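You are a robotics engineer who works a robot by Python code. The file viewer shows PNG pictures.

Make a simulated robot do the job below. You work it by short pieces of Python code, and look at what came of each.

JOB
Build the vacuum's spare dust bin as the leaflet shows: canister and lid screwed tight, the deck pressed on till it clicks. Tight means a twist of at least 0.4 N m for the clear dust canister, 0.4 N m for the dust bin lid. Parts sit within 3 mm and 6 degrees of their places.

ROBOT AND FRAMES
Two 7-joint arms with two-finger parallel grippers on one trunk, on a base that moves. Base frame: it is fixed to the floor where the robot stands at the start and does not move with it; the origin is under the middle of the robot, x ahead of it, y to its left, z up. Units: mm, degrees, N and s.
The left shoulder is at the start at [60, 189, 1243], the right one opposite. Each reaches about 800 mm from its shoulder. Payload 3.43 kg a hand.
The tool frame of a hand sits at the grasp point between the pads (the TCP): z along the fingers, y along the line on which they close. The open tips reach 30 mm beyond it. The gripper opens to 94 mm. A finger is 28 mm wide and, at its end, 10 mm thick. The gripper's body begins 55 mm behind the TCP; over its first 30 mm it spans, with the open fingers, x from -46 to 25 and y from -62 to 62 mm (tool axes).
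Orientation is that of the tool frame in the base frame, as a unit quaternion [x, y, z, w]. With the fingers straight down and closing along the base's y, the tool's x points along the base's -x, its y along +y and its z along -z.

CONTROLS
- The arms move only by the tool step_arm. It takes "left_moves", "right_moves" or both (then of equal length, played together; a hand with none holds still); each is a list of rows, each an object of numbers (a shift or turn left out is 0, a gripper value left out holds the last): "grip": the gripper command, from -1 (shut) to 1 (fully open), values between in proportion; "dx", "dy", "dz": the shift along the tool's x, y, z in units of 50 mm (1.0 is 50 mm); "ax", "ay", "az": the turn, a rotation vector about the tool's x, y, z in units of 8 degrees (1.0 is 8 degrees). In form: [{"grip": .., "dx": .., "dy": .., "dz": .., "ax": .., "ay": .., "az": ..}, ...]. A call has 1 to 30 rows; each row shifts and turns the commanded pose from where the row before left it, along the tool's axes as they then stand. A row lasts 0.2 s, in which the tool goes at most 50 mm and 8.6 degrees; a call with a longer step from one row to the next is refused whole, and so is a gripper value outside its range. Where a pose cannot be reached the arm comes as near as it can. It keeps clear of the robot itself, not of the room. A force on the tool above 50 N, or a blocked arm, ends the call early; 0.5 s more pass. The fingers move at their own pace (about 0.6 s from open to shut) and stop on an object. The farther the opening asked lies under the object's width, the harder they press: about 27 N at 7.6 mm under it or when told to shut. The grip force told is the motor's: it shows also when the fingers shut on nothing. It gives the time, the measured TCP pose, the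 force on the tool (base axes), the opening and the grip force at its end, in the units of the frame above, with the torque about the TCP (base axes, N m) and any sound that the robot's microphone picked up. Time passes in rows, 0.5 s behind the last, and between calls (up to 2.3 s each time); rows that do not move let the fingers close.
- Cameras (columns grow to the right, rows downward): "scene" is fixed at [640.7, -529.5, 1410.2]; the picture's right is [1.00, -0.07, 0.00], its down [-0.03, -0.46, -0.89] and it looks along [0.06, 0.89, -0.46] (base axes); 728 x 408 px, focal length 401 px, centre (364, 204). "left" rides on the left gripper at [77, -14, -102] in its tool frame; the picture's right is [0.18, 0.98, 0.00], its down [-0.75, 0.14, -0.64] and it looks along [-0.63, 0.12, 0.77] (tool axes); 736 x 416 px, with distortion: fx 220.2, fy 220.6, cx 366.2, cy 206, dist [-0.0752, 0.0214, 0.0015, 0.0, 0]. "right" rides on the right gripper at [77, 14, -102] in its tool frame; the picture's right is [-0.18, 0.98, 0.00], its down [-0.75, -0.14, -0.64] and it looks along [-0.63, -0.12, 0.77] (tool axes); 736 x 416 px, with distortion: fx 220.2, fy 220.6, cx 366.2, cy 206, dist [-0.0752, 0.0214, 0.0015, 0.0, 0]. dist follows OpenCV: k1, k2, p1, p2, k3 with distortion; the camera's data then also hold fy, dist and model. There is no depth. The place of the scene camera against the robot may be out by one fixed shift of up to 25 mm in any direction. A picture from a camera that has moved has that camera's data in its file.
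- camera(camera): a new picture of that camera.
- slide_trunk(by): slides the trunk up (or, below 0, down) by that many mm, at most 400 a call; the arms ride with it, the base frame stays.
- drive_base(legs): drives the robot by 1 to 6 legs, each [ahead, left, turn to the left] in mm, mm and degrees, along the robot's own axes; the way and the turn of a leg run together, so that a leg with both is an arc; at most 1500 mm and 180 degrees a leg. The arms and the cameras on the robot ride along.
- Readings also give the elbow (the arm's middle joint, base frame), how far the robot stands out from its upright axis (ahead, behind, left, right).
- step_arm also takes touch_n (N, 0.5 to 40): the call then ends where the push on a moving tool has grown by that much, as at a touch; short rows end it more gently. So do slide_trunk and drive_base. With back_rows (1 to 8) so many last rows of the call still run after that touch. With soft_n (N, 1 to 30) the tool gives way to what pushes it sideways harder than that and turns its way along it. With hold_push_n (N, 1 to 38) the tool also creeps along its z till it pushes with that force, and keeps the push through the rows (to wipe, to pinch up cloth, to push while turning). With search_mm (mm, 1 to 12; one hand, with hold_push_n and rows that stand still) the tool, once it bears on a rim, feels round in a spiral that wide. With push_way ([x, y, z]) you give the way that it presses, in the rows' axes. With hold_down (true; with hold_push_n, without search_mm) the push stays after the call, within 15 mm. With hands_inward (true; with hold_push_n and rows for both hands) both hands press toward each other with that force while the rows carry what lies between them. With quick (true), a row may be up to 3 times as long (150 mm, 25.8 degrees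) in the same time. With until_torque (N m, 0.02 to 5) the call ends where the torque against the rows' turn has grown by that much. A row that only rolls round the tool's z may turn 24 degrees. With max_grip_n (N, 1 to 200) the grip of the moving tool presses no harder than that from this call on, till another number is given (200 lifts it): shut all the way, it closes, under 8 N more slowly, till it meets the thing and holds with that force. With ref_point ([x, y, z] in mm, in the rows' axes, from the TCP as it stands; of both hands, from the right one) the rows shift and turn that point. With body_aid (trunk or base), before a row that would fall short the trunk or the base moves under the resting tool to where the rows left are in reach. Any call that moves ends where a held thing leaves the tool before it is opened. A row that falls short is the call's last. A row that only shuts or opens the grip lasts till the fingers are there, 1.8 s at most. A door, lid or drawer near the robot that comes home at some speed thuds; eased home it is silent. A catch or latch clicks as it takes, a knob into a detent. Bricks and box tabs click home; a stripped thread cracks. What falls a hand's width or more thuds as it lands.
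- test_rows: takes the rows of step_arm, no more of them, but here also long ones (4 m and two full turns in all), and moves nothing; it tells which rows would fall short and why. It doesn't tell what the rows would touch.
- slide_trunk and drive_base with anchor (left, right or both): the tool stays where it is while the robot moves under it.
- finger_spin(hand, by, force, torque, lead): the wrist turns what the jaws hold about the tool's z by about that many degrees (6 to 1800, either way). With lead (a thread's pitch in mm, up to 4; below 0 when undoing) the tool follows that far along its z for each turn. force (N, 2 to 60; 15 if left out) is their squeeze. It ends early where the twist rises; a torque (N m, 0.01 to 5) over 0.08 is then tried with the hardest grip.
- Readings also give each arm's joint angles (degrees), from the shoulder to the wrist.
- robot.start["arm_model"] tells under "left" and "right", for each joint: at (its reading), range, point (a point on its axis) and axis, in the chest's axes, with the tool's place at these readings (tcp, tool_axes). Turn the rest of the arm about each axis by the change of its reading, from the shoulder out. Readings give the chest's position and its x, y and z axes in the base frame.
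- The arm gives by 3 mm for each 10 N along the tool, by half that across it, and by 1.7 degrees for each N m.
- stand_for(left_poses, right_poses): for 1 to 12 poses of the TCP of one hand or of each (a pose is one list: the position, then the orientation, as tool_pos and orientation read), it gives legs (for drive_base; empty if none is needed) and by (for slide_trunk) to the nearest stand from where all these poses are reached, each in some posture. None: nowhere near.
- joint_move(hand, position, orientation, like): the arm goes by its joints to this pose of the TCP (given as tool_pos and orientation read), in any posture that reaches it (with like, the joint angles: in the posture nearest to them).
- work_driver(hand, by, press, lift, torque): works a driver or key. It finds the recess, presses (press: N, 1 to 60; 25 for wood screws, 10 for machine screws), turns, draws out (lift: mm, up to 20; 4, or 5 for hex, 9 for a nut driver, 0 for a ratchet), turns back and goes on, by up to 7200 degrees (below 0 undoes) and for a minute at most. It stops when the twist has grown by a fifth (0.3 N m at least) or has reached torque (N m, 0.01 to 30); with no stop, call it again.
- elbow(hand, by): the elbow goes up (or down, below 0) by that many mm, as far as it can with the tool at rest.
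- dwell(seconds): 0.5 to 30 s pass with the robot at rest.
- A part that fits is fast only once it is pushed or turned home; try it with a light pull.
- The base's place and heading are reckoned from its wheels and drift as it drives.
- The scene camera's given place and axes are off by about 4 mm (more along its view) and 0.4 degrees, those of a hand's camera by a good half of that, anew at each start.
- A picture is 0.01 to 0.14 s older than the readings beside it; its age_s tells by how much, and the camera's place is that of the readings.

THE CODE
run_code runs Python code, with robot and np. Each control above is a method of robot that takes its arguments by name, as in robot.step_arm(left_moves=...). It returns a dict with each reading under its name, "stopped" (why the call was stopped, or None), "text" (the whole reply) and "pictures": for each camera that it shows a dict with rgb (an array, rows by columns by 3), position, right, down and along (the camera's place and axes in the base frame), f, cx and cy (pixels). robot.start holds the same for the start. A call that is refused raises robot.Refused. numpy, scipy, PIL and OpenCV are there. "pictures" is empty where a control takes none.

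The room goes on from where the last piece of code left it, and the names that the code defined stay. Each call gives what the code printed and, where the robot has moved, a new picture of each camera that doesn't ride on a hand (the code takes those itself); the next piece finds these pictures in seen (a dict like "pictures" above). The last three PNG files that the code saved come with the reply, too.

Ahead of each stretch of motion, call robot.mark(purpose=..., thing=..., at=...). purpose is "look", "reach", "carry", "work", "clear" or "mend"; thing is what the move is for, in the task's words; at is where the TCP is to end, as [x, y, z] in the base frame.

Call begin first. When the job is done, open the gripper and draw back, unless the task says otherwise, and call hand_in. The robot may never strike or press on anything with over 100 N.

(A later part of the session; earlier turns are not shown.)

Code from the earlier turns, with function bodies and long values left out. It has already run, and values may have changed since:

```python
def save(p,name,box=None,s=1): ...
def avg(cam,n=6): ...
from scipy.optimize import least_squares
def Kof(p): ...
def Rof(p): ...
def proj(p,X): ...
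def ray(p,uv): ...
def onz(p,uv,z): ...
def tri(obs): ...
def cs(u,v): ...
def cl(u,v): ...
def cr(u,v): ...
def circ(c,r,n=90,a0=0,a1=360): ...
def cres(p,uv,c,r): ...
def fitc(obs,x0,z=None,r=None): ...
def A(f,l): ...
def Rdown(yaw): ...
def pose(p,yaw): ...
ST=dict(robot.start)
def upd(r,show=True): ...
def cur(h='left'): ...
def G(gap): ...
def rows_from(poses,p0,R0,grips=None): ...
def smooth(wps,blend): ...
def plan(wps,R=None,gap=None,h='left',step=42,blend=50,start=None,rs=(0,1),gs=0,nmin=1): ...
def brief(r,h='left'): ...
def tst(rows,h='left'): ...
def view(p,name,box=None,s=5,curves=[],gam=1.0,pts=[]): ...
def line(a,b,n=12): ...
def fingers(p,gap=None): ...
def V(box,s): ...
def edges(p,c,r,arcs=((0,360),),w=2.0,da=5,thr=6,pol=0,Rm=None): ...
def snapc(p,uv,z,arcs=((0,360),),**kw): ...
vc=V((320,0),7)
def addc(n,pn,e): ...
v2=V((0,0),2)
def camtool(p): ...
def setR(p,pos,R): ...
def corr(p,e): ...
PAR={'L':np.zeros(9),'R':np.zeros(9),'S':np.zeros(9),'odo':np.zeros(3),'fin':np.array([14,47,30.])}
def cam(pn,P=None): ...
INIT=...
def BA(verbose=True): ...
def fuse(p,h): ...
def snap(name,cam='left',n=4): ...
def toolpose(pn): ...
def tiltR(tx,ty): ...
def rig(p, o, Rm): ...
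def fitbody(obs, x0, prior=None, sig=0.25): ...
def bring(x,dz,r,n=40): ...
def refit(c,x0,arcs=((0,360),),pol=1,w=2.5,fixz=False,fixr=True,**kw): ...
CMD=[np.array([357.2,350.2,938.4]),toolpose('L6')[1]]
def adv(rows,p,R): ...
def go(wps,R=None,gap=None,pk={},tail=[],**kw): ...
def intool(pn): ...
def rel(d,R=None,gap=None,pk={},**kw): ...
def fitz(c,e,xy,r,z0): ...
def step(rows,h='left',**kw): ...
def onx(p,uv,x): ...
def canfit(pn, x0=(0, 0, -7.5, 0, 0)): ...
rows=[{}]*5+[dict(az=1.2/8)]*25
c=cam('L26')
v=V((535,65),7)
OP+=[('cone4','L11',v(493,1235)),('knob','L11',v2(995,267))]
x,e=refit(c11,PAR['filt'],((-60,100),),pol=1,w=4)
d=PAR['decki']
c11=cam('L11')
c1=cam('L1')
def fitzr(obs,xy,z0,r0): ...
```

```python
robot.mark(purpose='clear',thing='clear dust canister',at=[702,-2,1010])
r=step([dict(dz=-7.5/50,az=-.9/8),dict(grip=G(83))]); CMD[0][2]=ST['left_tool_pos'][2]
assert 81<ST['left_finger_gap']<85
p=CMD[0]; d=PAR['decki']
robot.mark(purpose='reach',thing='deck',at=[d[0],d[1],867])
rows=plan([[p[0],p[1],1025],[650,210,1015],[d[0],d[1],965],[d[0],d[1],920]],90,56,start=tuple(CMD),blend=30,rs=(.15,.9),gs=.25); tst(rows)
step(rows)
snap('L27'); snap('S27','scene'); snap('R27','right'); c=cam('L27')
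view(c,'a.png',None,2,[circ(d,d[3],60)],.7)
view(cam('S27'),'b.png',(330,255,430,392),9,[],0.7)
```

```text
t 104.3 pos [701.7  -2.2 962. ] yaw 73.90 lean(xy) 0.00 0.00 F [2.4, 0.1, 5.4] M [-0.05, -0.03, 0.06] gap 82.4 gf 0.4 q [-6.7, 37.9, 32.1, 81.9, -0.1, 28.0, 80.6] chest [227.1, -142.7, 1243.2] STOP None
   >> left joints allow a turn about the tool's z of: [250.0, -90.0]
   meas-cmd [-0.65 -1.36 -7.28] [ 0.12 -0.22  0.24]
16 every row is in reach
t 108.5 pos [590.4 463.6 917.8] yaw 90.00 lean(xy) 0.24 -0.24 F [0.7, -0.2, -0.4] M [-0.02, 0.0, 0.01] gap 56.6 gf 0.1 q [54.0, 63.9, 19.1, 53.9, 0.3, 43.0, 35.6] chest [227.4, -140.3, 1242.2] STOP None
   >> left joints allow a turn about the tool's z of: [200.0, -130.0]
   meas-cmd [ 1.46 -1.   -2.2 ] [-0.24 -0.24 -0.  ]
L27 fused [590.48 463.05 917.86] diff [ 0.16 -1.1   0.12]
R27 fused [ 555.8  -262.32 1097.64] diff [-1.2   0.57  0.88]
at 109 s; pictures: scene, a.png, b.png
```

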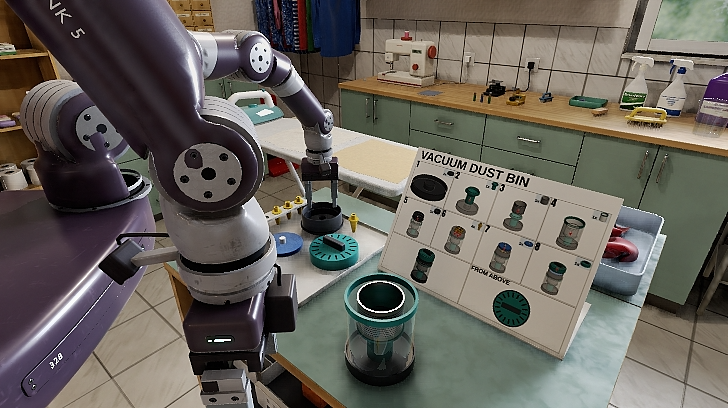

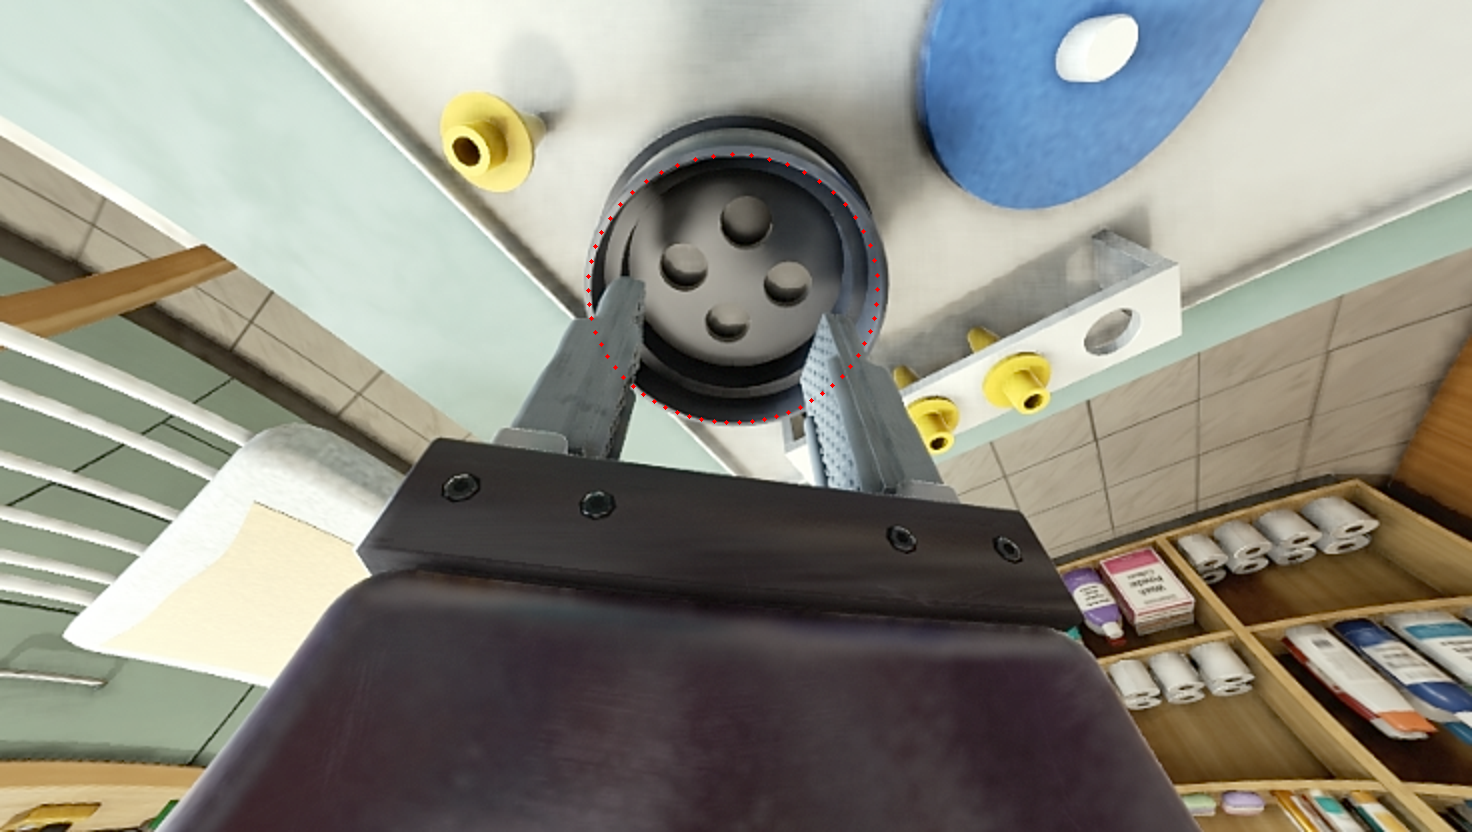

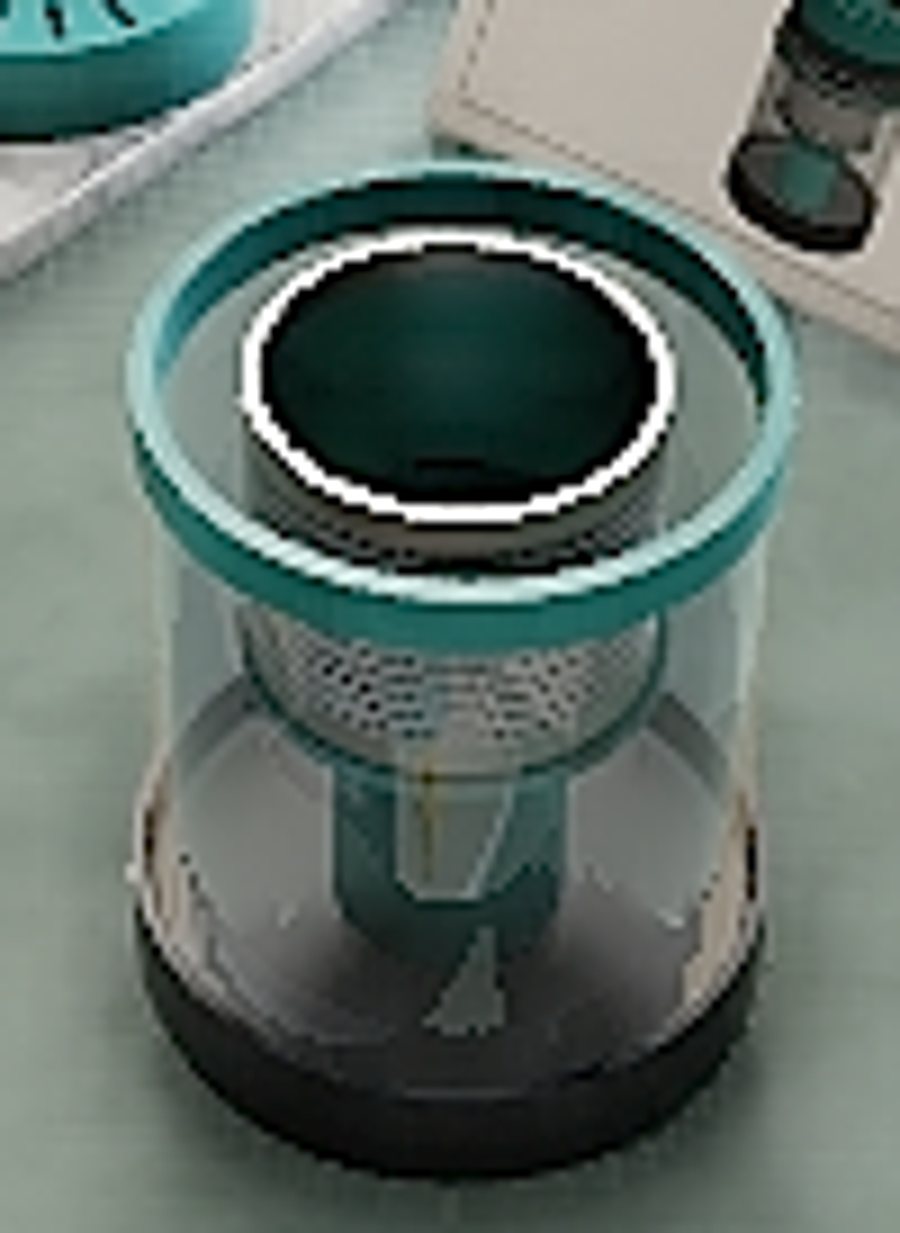

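```python
s=cam('S27')
xm,_=refit(s,[703.5,-4,955,36.2],w=1.5,fixz=True,fixr=False)
xk,_=refit(s,[703.5,-4,955.5,55.3],((20,160),(235,305)),w=1.5,fixz=True,fixr=False)
xt,_=refit(s,[703.5,-4,818.4,64],((195,345),),w=2,fixz=True,fixr=False)
xt0,_=refit(cam('S0'),[704.4,-1,818.4,64],((195,345),),w=2,fixz=True,fixr=False)
def holes(c,ctr,zf,a0,which=range(4),w=2.5):
    out=[];es=[]
    for i in which:
        a=np.radians(a0+90*i); x=np.array([ctr[0]+22.5*np.cos(a),ctr[1]+22.5*np.sin(a),zf,10.3])
        for it in range(3):
            e=edges(c,x,x[3],w=w if it<1 else 1.3,da=10,thr=3); x,rms=fitc([(c,e)],x,z=zf,r=10.3 if it<2 else None)
        print('hole',i,x,'%.2f'%rms,len(e)); out.append(x); es.append(e)
    return np.array(out),es
print(onz(c,A(v2,[(746,221),(684,267),(788,284),(728,322)]),835))
H,es=holes(c,[588.2,464.3],835,1)
view(c,'a.png',(280,45,460,225),7,[circ(h,h[3],20) for h in H],.6,es)
view(c,'b.png',(205,35,285,105),12,[],1.3)
```

```text
refit [704.2   -4.93 955.    36.21] rms 0.13 72
refit [705.2   -3.53 955.5   56.34] rms 0.15 42
refit [705.06  -7.57 818.4   62.09] rms 0.19 30
refit [704.81  -2.13 818.4   62.82] rms 0.23 30
[[588.08 440.34 835.  ]
 [610.2  463.8  835.  ]
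 [564.69 463.13 835.  ]
 [587.12 486.18 835.  ]]
hole 0 [610.23 464.3  835.    10.41] 0.18 35
hole 1 [587.21 486.66 835.    10.43] 0.21 33
hole 2 [564.67 463.72 835.    10.47] 0.18 35
hole 3 [588.18 441.25 835.    10.19] 0.45 34
at 109 s; pictures: a.png, b.png
```

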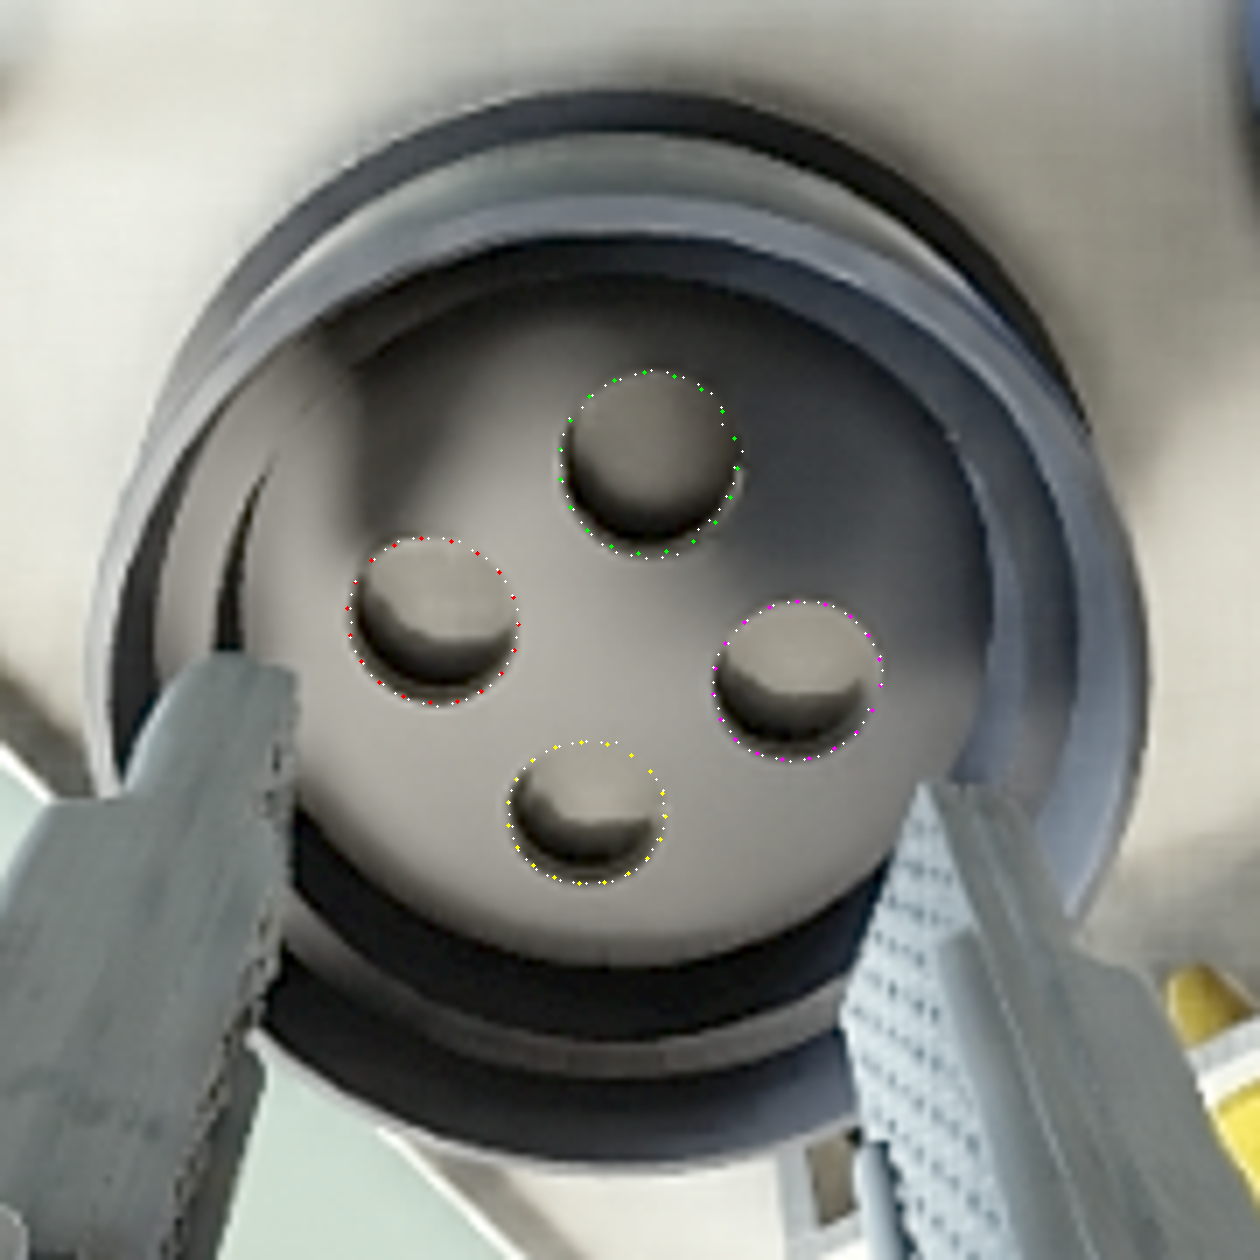

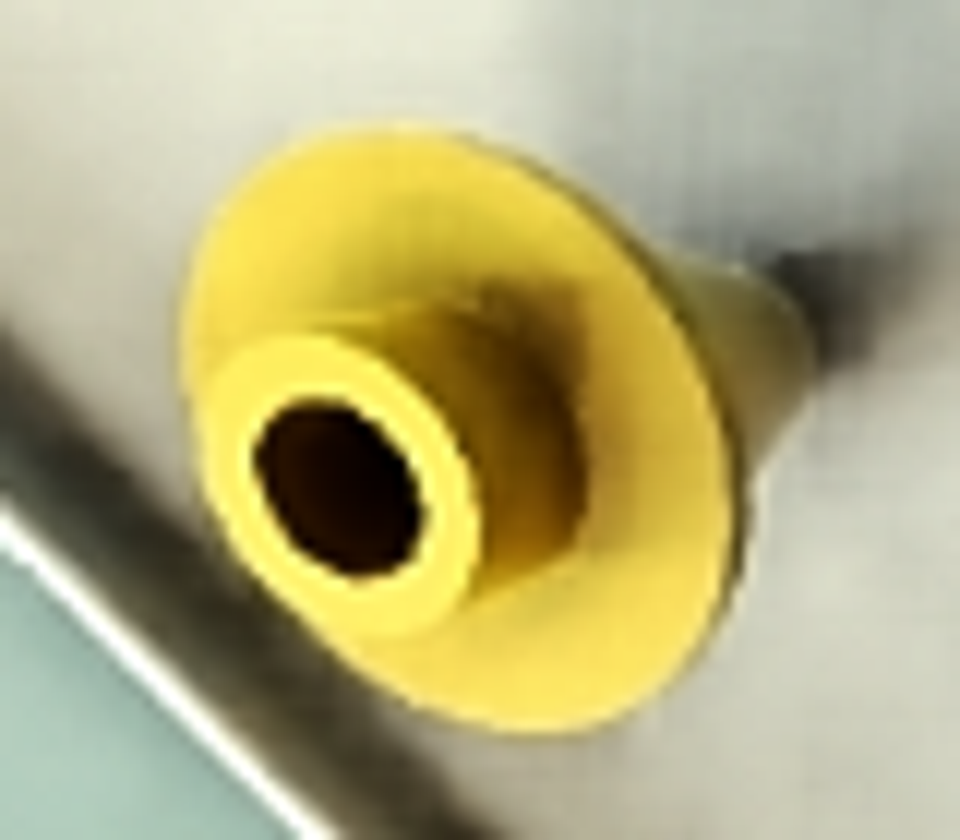

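```python
r=rel([[-2.8,.9,-18],[-2.8,.9,-49.5]],pk=dict(step=16),touch_n=4)
snap('L28'); c=cam('L28'); tp=toolpose('L28')[0]
H,es=holes(c,[587.8,464.],835,1,(1,3)); dd=H[:,:3].mean(0)-tp; print(dd)
view(c,'a.png',(200,30,540,290),4,[circ(h,h[3],20) for h in H],.6,es)
```

```text
t 111.0 pos [585.4 463.2 866.5] yaw 90.00 lean(xy) 0.08 -0.24 F [-0.3, -0.1, 0.6] M [0.0, -0.02, -0.03] gap 56.6 gf 0.1 q [54.4, 72.0, 18.4, 48.9, 0.4, 40.7, 35.2] chest [227.5, -140.2, 1242.2] STOP None
   >> left joints allow a turn about the tool's z of: [200.0, -130.0]
   meas-cmd [-0.74 -2.3  -4.  ] [-0.24 -0.08 -0.  ]
L28 fused [586.06 463.32 866.61] diff [1.32 0.24 0.21]
hole 1 [587.12 486.51 835.    10.27] 0.31 36
hole 3 [587.74 441.71 835.    10.4 ] 0.38 27
[  1.37   0.79 -31.61]
at 111 s; pictures: scene, a.png
```

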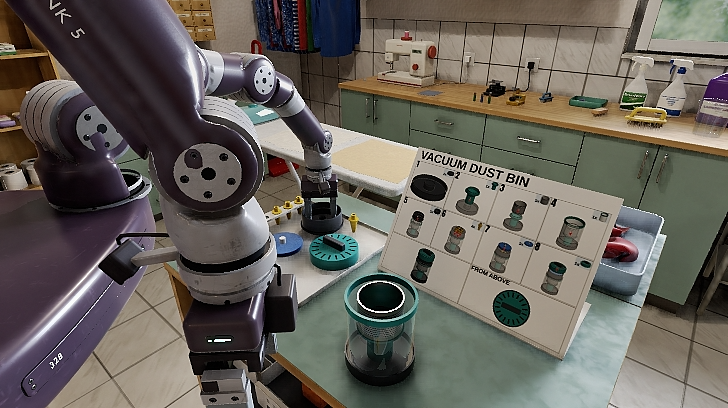

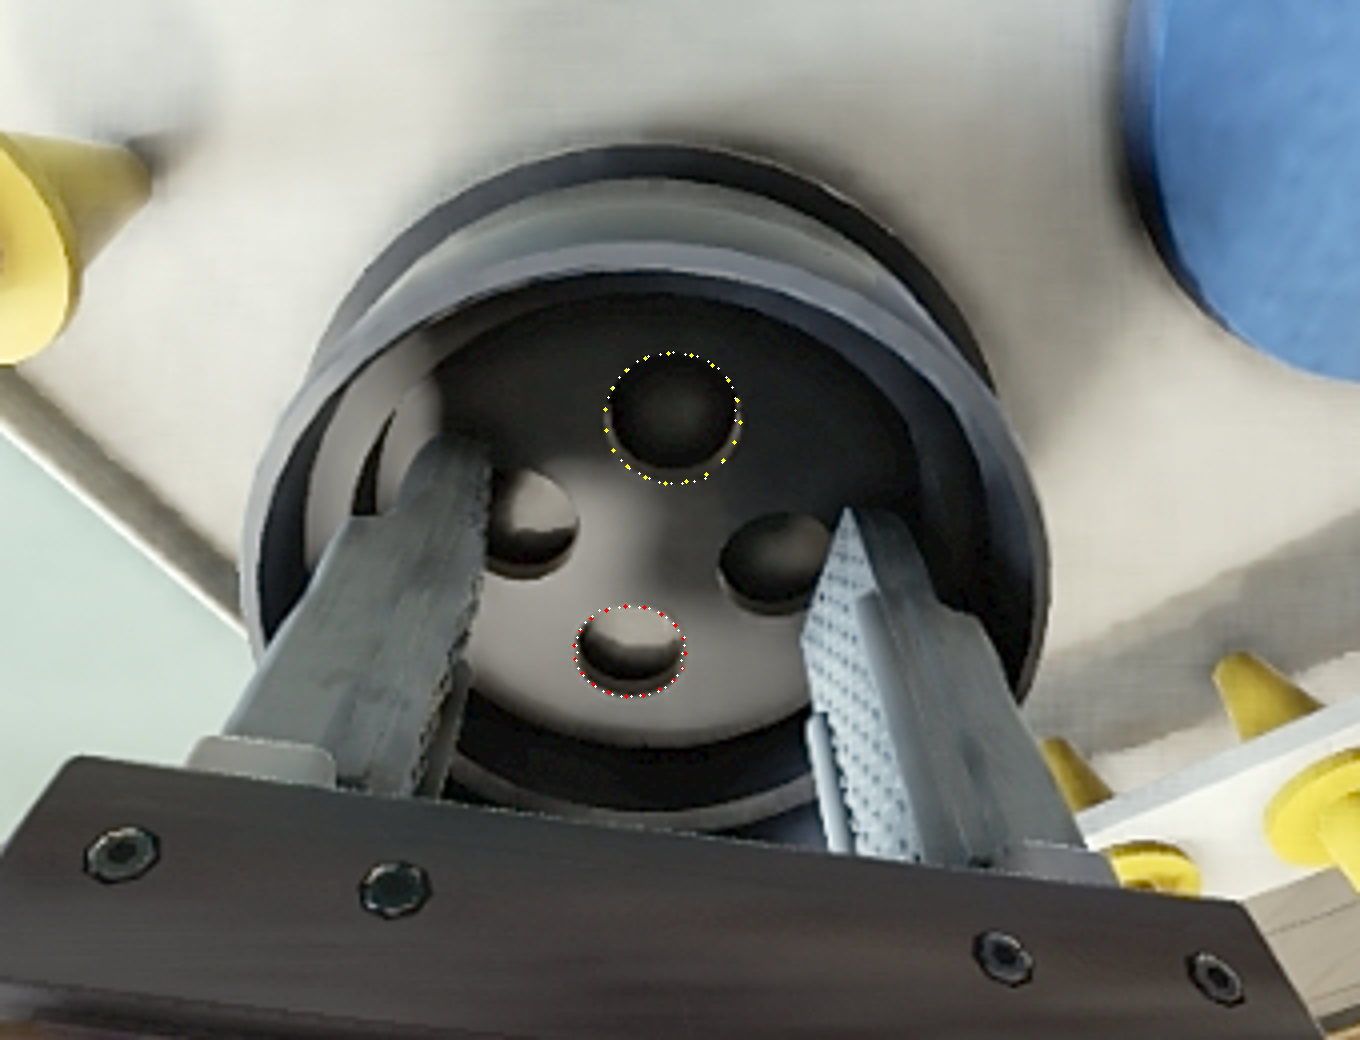

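```python
r=step([dict(grip=G(79))]); assert 65<ST['left_finger_gap']<73
CMD[0][2]-=2.5
robot.mark(purpose='carry',thing='deck',at=[702,-3,993])
p=CMD[0]
rows=plan([[p[0],p[1],975],[650,200,1036],[702.5,-1.3,1036],[702.5,-1.3,1013]],45,start=tuple(CMD),blend=40,rs=(.15,.9),step=38); tst(rows)
step(rows)
snap('L29'); snap('S29','scene'); snap('R29','right'); c=cam('L29')
view(c,'a.png',(200,10,540,290),4,[],.6)
view(cam('S29'),'b.png',(330,230,430,350),10,[],0.6)
view(cam('R29'),'c.png',(505,125,675,265),8,[],0.6)
```

```text
t 116.2 pos [585.3 463.4 866.9] yaw 90.00 lean(xy) 0.08 -0.41 F [1.1, 0.0, -0.5] M [-0.01, -0.02, 0.02] gap 70.1 gf 0.0 q [54.4, 72.0, 18.4, 48.9, 0.4, 40.8, 35.2] chest [227.5, -140.2, 1242.2] STOP None
   >> left_mean force: [-0.02, 0.06, -0.74]
   >> right_mean force: [0.07, 0.0, -0.01]
   >> left joints allow a turn about the tool's z of: [200.0, -130.0]
   meas-cmd [-0.84 -2.1  -3.6 ] [-0.41 -0.08 -0.  ]
18 every row is in reach
t 120.4 pos [ 704.5   -1.2 1014.8] yaw 45.39 lean(xy) -0.09 0.21 F [0.3, -0.4, -1.0] M [-0.03, 0.03, 0.01] gap 70.1 gf 0.1 q [-6.7, 31.2, 30.2, 84.1, -0.3, 34.6, 52.3] chest [229.4, -142.4, 1241.4] STOP None
   >> left joints allow a turn about the tool's z of: [220.0, -120.0]
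   meas-cmd [2.  0.1 1.8] [0.21 0.09 0.39]
L29 fused [ 704.72   -1.83 1014.86] diff [ 0.44 -1.27  0.12]
R29 fused [ 555.45 -263.28 1098.04] diff [-0.09  0.84  0.88]
at 123 s; pictures: scene, a.png, b.png, c.png
```

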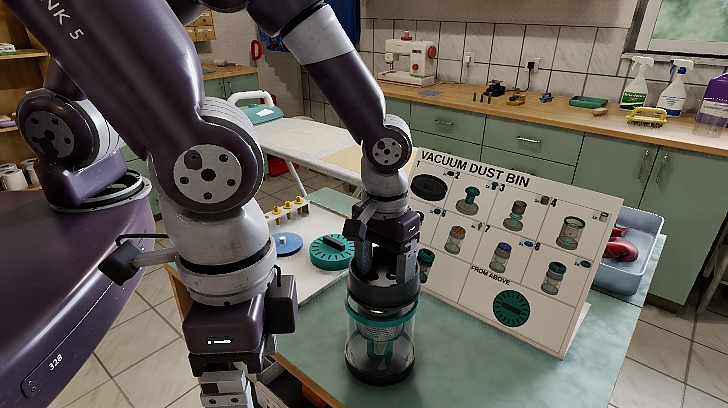

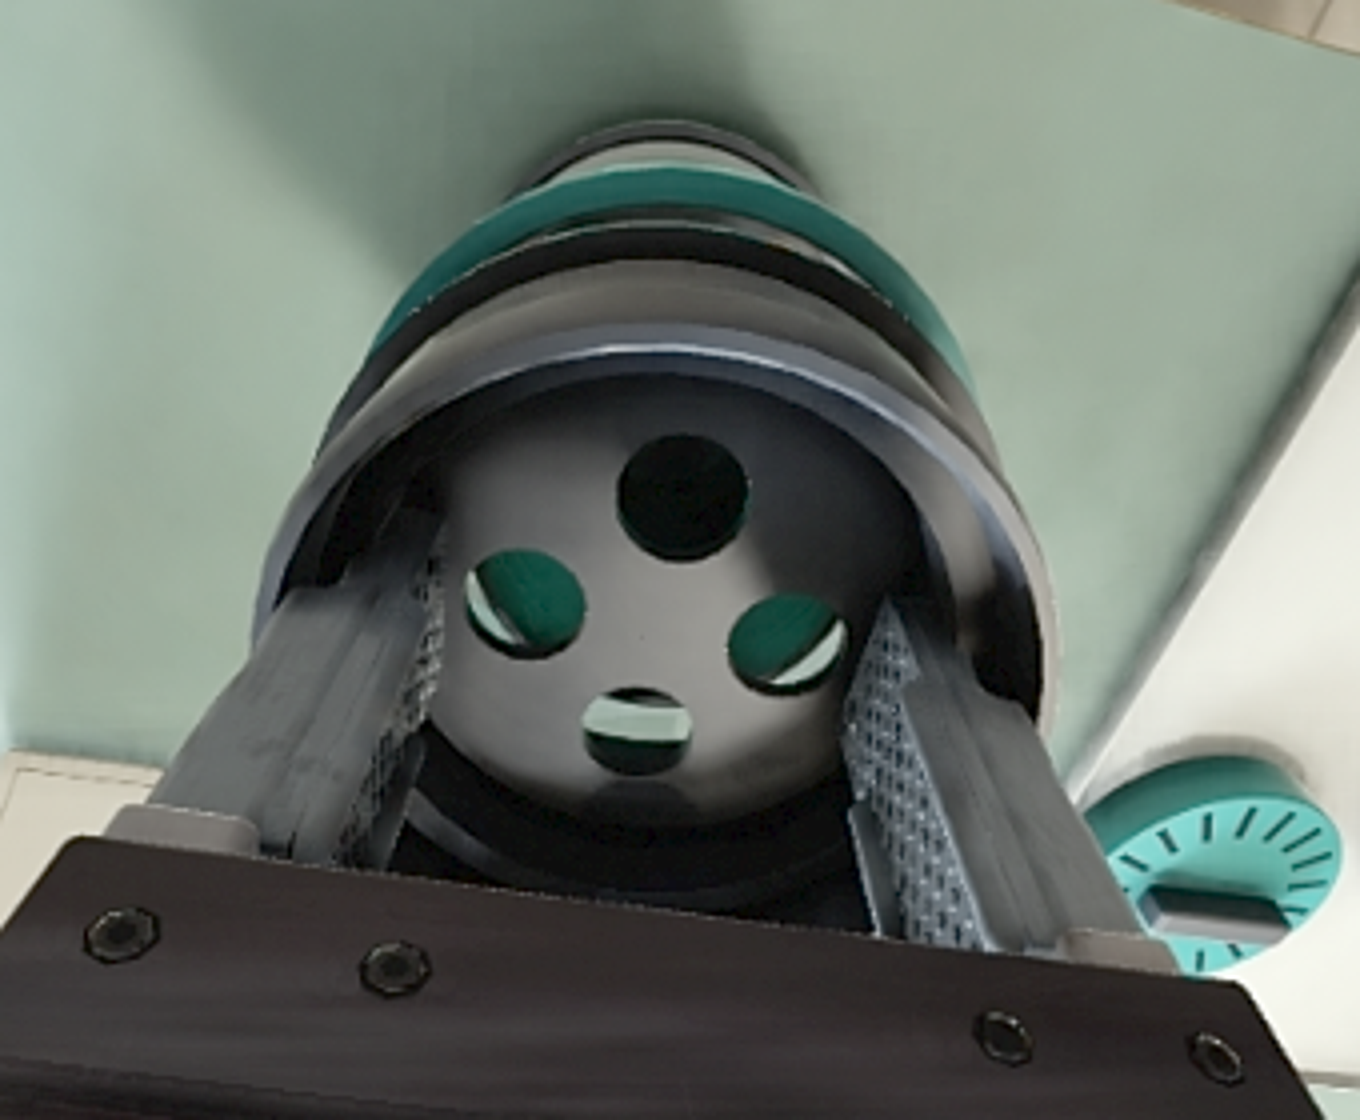

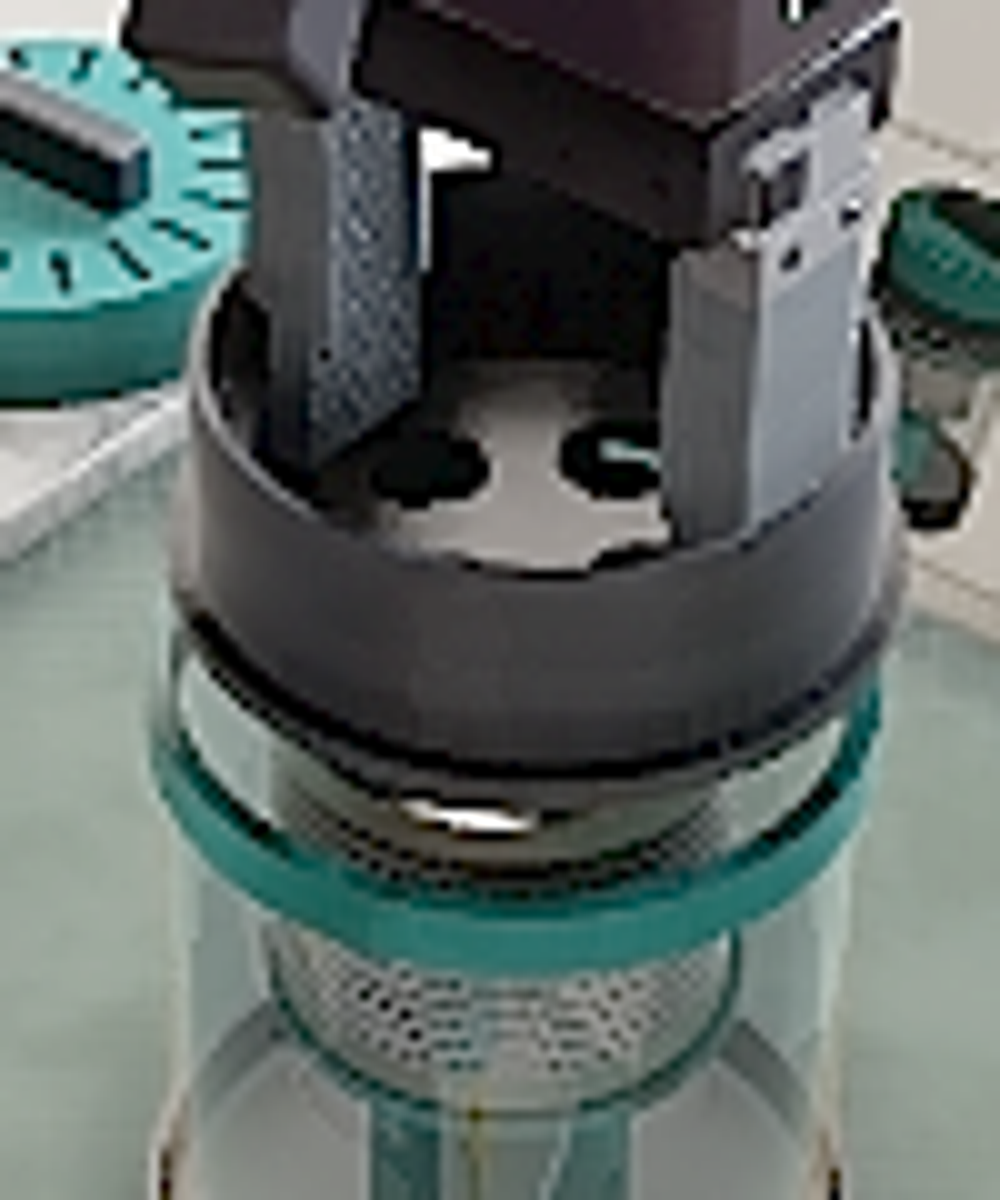

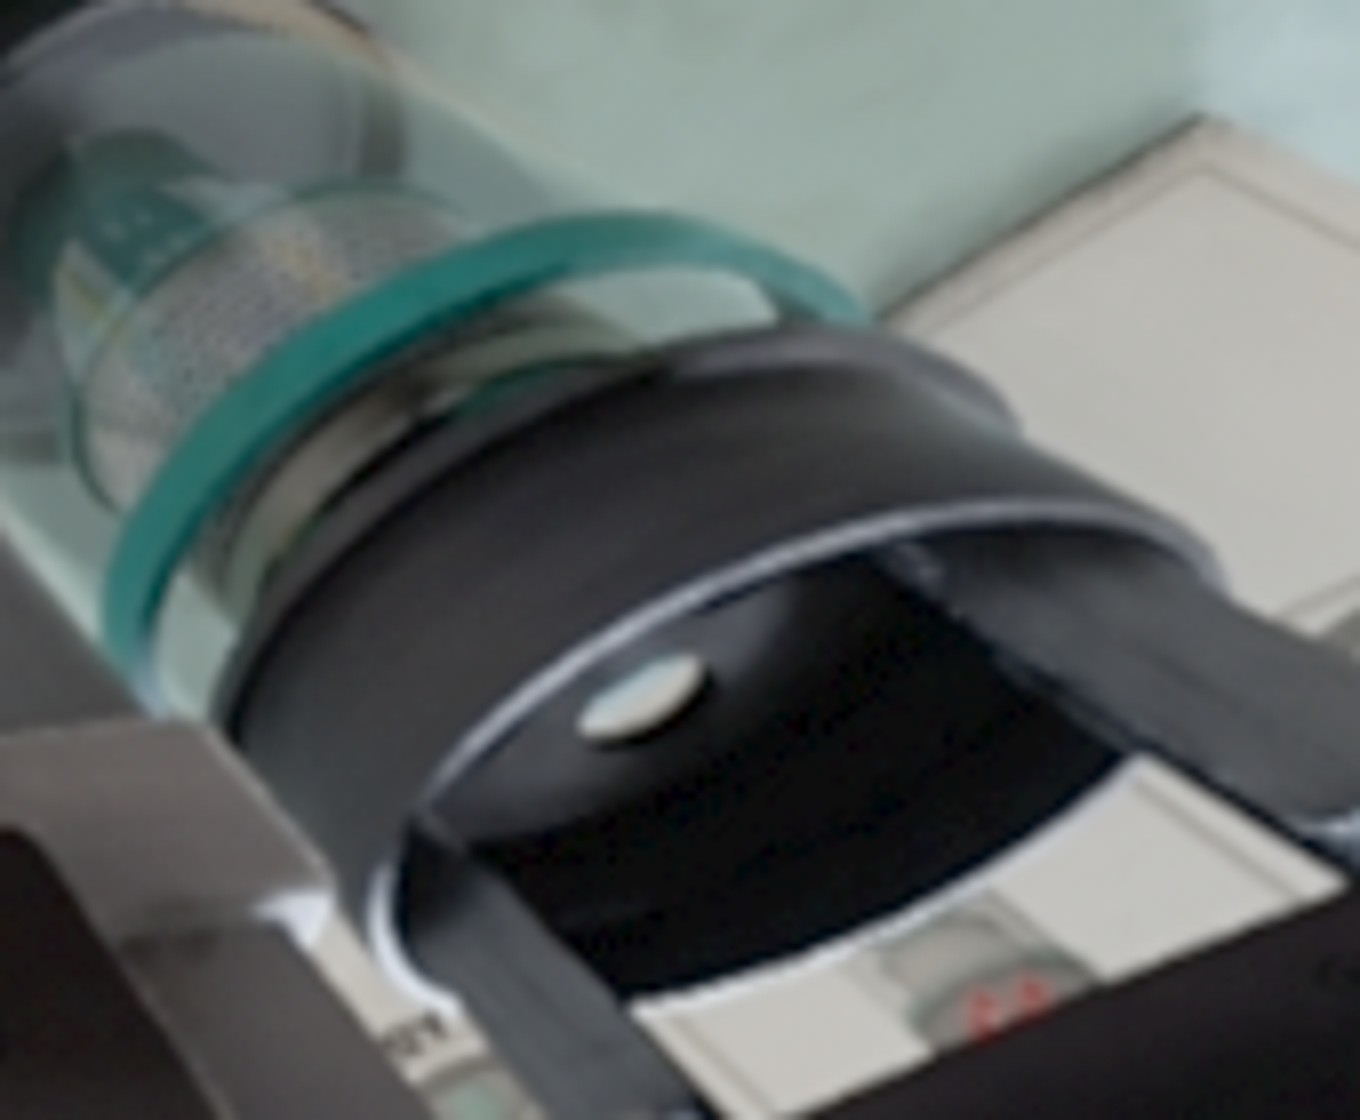

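```python
tp=toolpose('L29')[0]; print(np.degrees(np.arctan2(*(c['position']-tp)[1::-1]))%360)
H,es=holes(c,tp+[.6,.3,0],tp[2]-31.8,-43.5); hc=H[:,:3].mean(0); print('deck',hc,hc-tp)
k=np.array([702.3,-2.7,957.])
e1=edges(c,k-[0,0,12],60.4,((205,265),),pol=1,w=3,da=3); e2=edges(c,k,60.4,((165,190),(280,305)),pol=1,w=3,da=3); e3=edges(c,k,55.7,((215,260),),w=2.5,da=3)
xk=fitbody([(c,e1,-12,60.4),(c,e2,0,60.4)],np.r_[k,0,0],prior=(np.r_[k,0,0],np.array([9,9,.7,.05,.05])))
e4=edges(c,hc,60.08,((170,195),(275,300)),pol=1,w=2,da=3);e5=edges(c,hc-[0,0,4],60.08,((205,265),),pol=1,w=2,da=3)
xd=fitbody([(c,e4,0,60.08),(c,e5,-4,60.08)],np.r_[hc,0,0],prior=(np.r_[hc,0,0],np.array([9,9,.7,.05,.05])))
print('need',xk[:3]-hc,xk[:3]-xd[:3])
view(c,'a.png',(270,30,470,160),7,[bring(xk,0,60.4,60),bring(xk,0,55.7,60)],.6,[e1,e2,e4,e5])
s=cam('S29'); ks=np.array([704.7,-4.5,955.5])
view(s,'b.png',(330,250,430,340),12,[circ(ks,60.4,50),circ(ks+hc-xk[:3],60.1,50),circ(ks+hc-xk[:3]+[0,0,34.5],55.1,50)],0.6)
```

```text
235.66388516035246
hole 0 [721.32 -16.9  983.06  10.34] 0.16 33
hole 1 [720.94  15.11 983.06  10.32] 0.22 33
hole 2 [689.15  14.61 983.06  10.34] 0.14 30
hole 3 [689.64 -17.35 983.06  10.33] 0.27 36
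deck [705.26  -1.13 983.06] [  0.54   0.7  -31.8 ]
body [702.31  -3.15 961.05   0.    -0.  ] +- [0.08 0.06 0.59 0.05 0.05] rms [0.23, 1.2]
body [705.78  -0.42 982.64   0.    -0.  ] +- [0.06 0.08 0.43 0.05 0.05] rms [0.75, 0.16]
need [ -2.96  -2.02 -22.01] [ -3.47  -2.73 -21.59]
at 123 s; pictures: a.png, b.png
```

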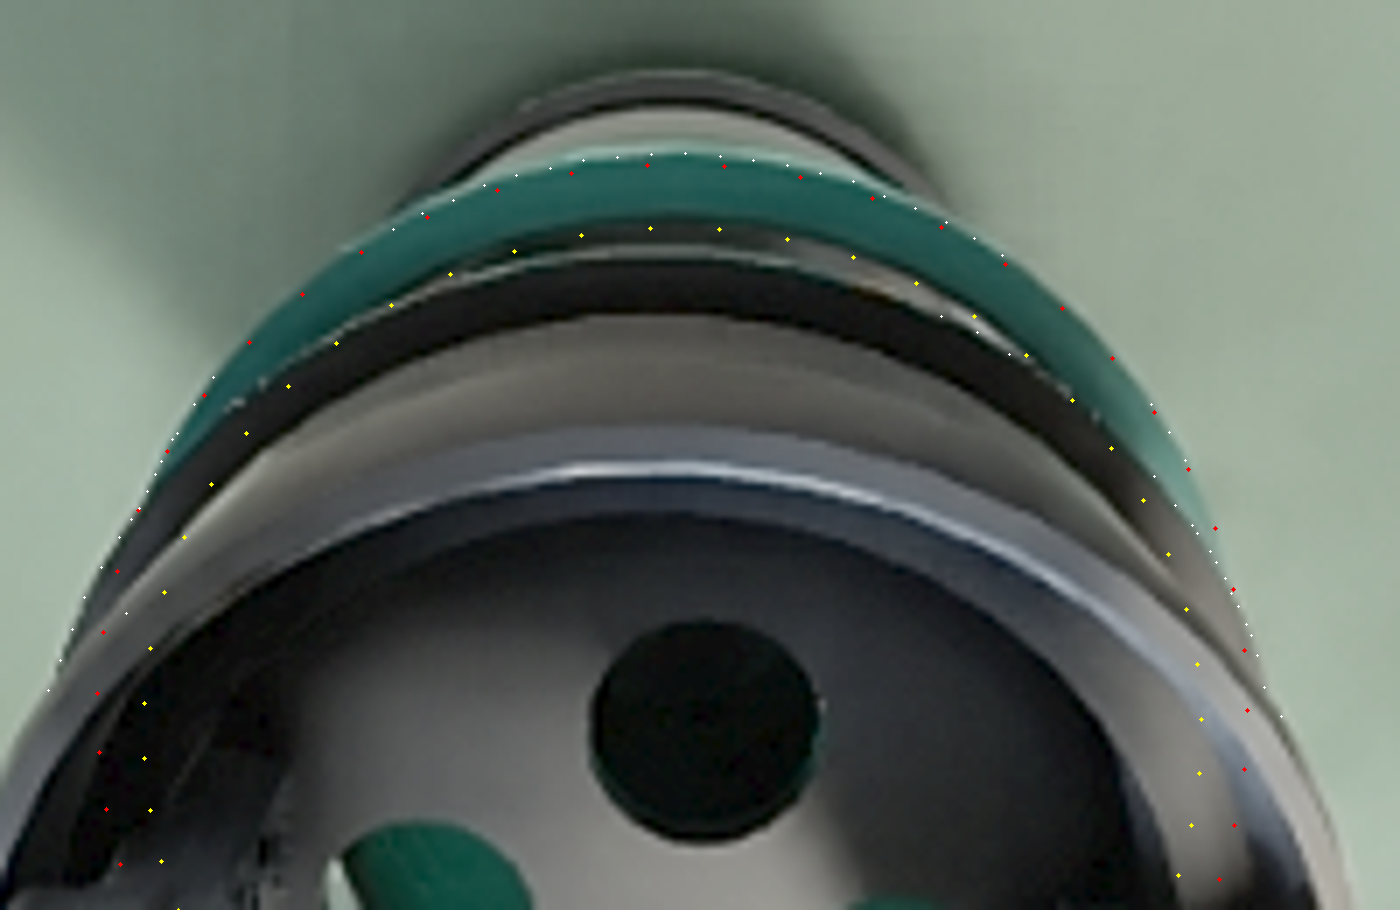

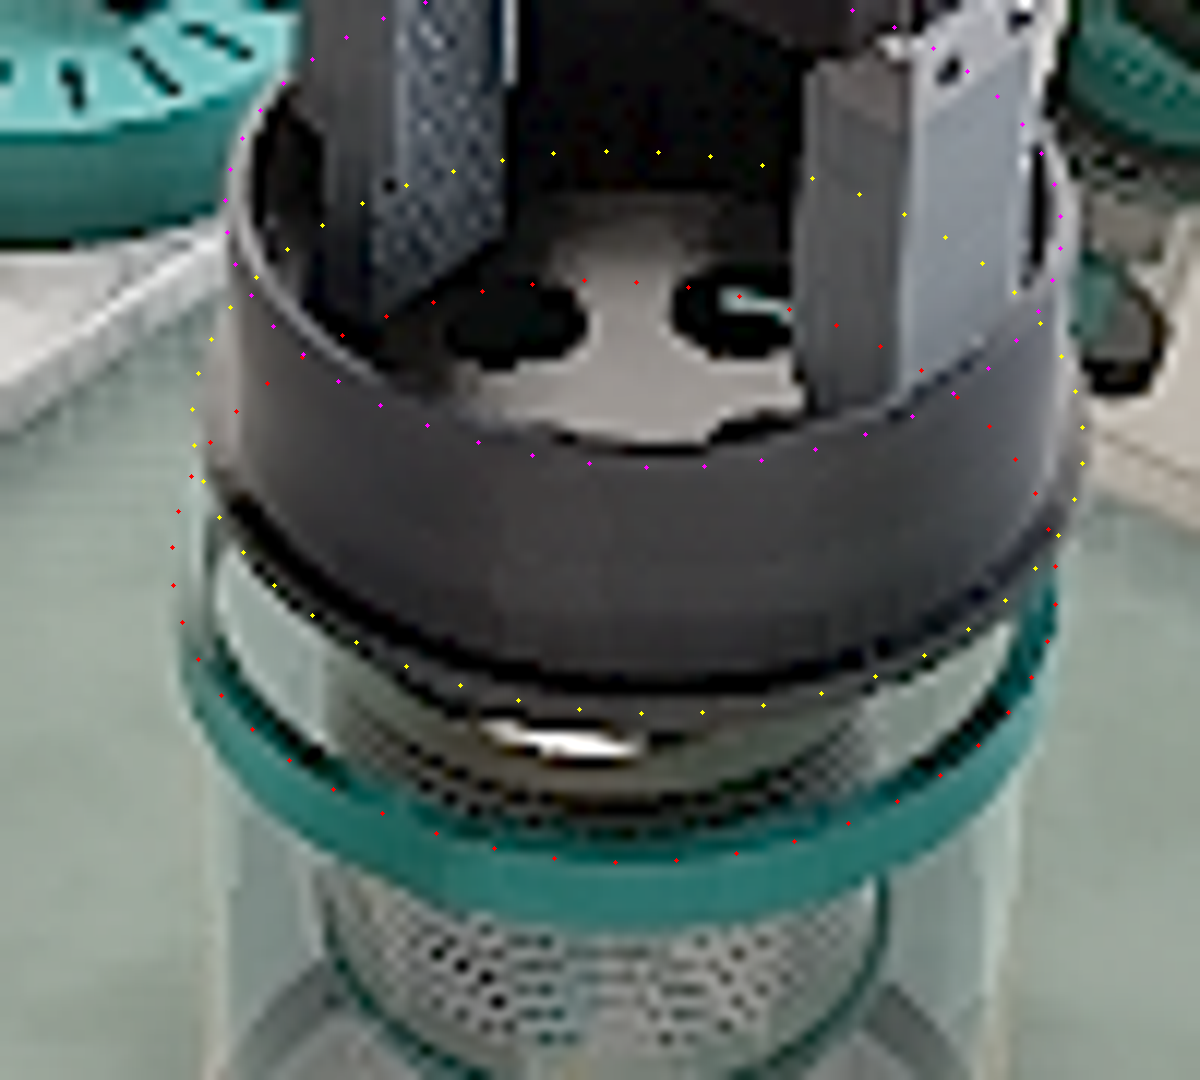

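```python
def deckoff(pn):
    c=cam(pn); tp=toolpose(pn)[0]; hc=tp+[.54,.7,-31.8]
    k=np.array([702.3,-3,957.3])
    e1=edges(c,k-[0,0,12],60.4,((205,268),),pol=1,w=2.5,da=3); e2=edges(c,k,60.4,((183,195),(277,290)),pol=1,w=2,da=3)
    xk=fitbody([(c,e1,-12,60.4),(c,e2,0,60.4)],np.r_[k,0,0],prior=(np.r_[k,0,0],np.array([9,9,.1,.05,.05])))
    print('need',xk[:3]-hc); return xk[:3]-hc
n=deckoff('L29'); assert np.linalg.norm(n[:2])<5
r=rel([n[0],n[1],-8],pk=dict(step=6))
snap('L30'); snap('S30','scene'); n=deckoff('L30')
view(cam('L30'),'a.png',(240,30,500,230),5,[],.6)
view(cam('S30'),'b.png',(330,250,430,340),10,[circ(ks,60.4,50),circ(ks-n,60.1,50),circ(ks-n+[0,0,34.5],55.1,50)],0.6)
```

```text
body [702.33  -3.07 957.4   -0.    -0.01] +- [0.16 0.11 0.17 0.05 0.05] rms [0.38, 0.88]
need [ -2.93  -1.94 -25.66]
t 125.4 pos [ 702.1   -5.4 1006.5] yaw 45.39 lean(xy) 0.06 0.15 F [-0.7, 0.5, -1.9] M [-0.03, -0.01, -0.02] gap 70.1 gf 0.1 q [-7.2, 31.5, 31.0, 84.5, -0.2, 32.9, 52.7] chest [229.1, -142.7, 1241.4] STOP None
   >> left joints allow a turn about the tool's z of: [220.0, -120.0]
   meas-cmd [ 2.53 -2.16  1.5 ] [ 0.15 -0.06  0.39]
L30 fused [ 701.86   -4.88 1005.66] diff [-0.48  1.03 -1.68]
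body [702.65  -2.22 957.34  -0.    -0.  ] +- [0.19 0.1  0.11 0.05 0.05] rms [0.62, 1.62]
need [  0.25   1.96 -16.52]
at 127 s; pictures: scene, a.png, b.png
```

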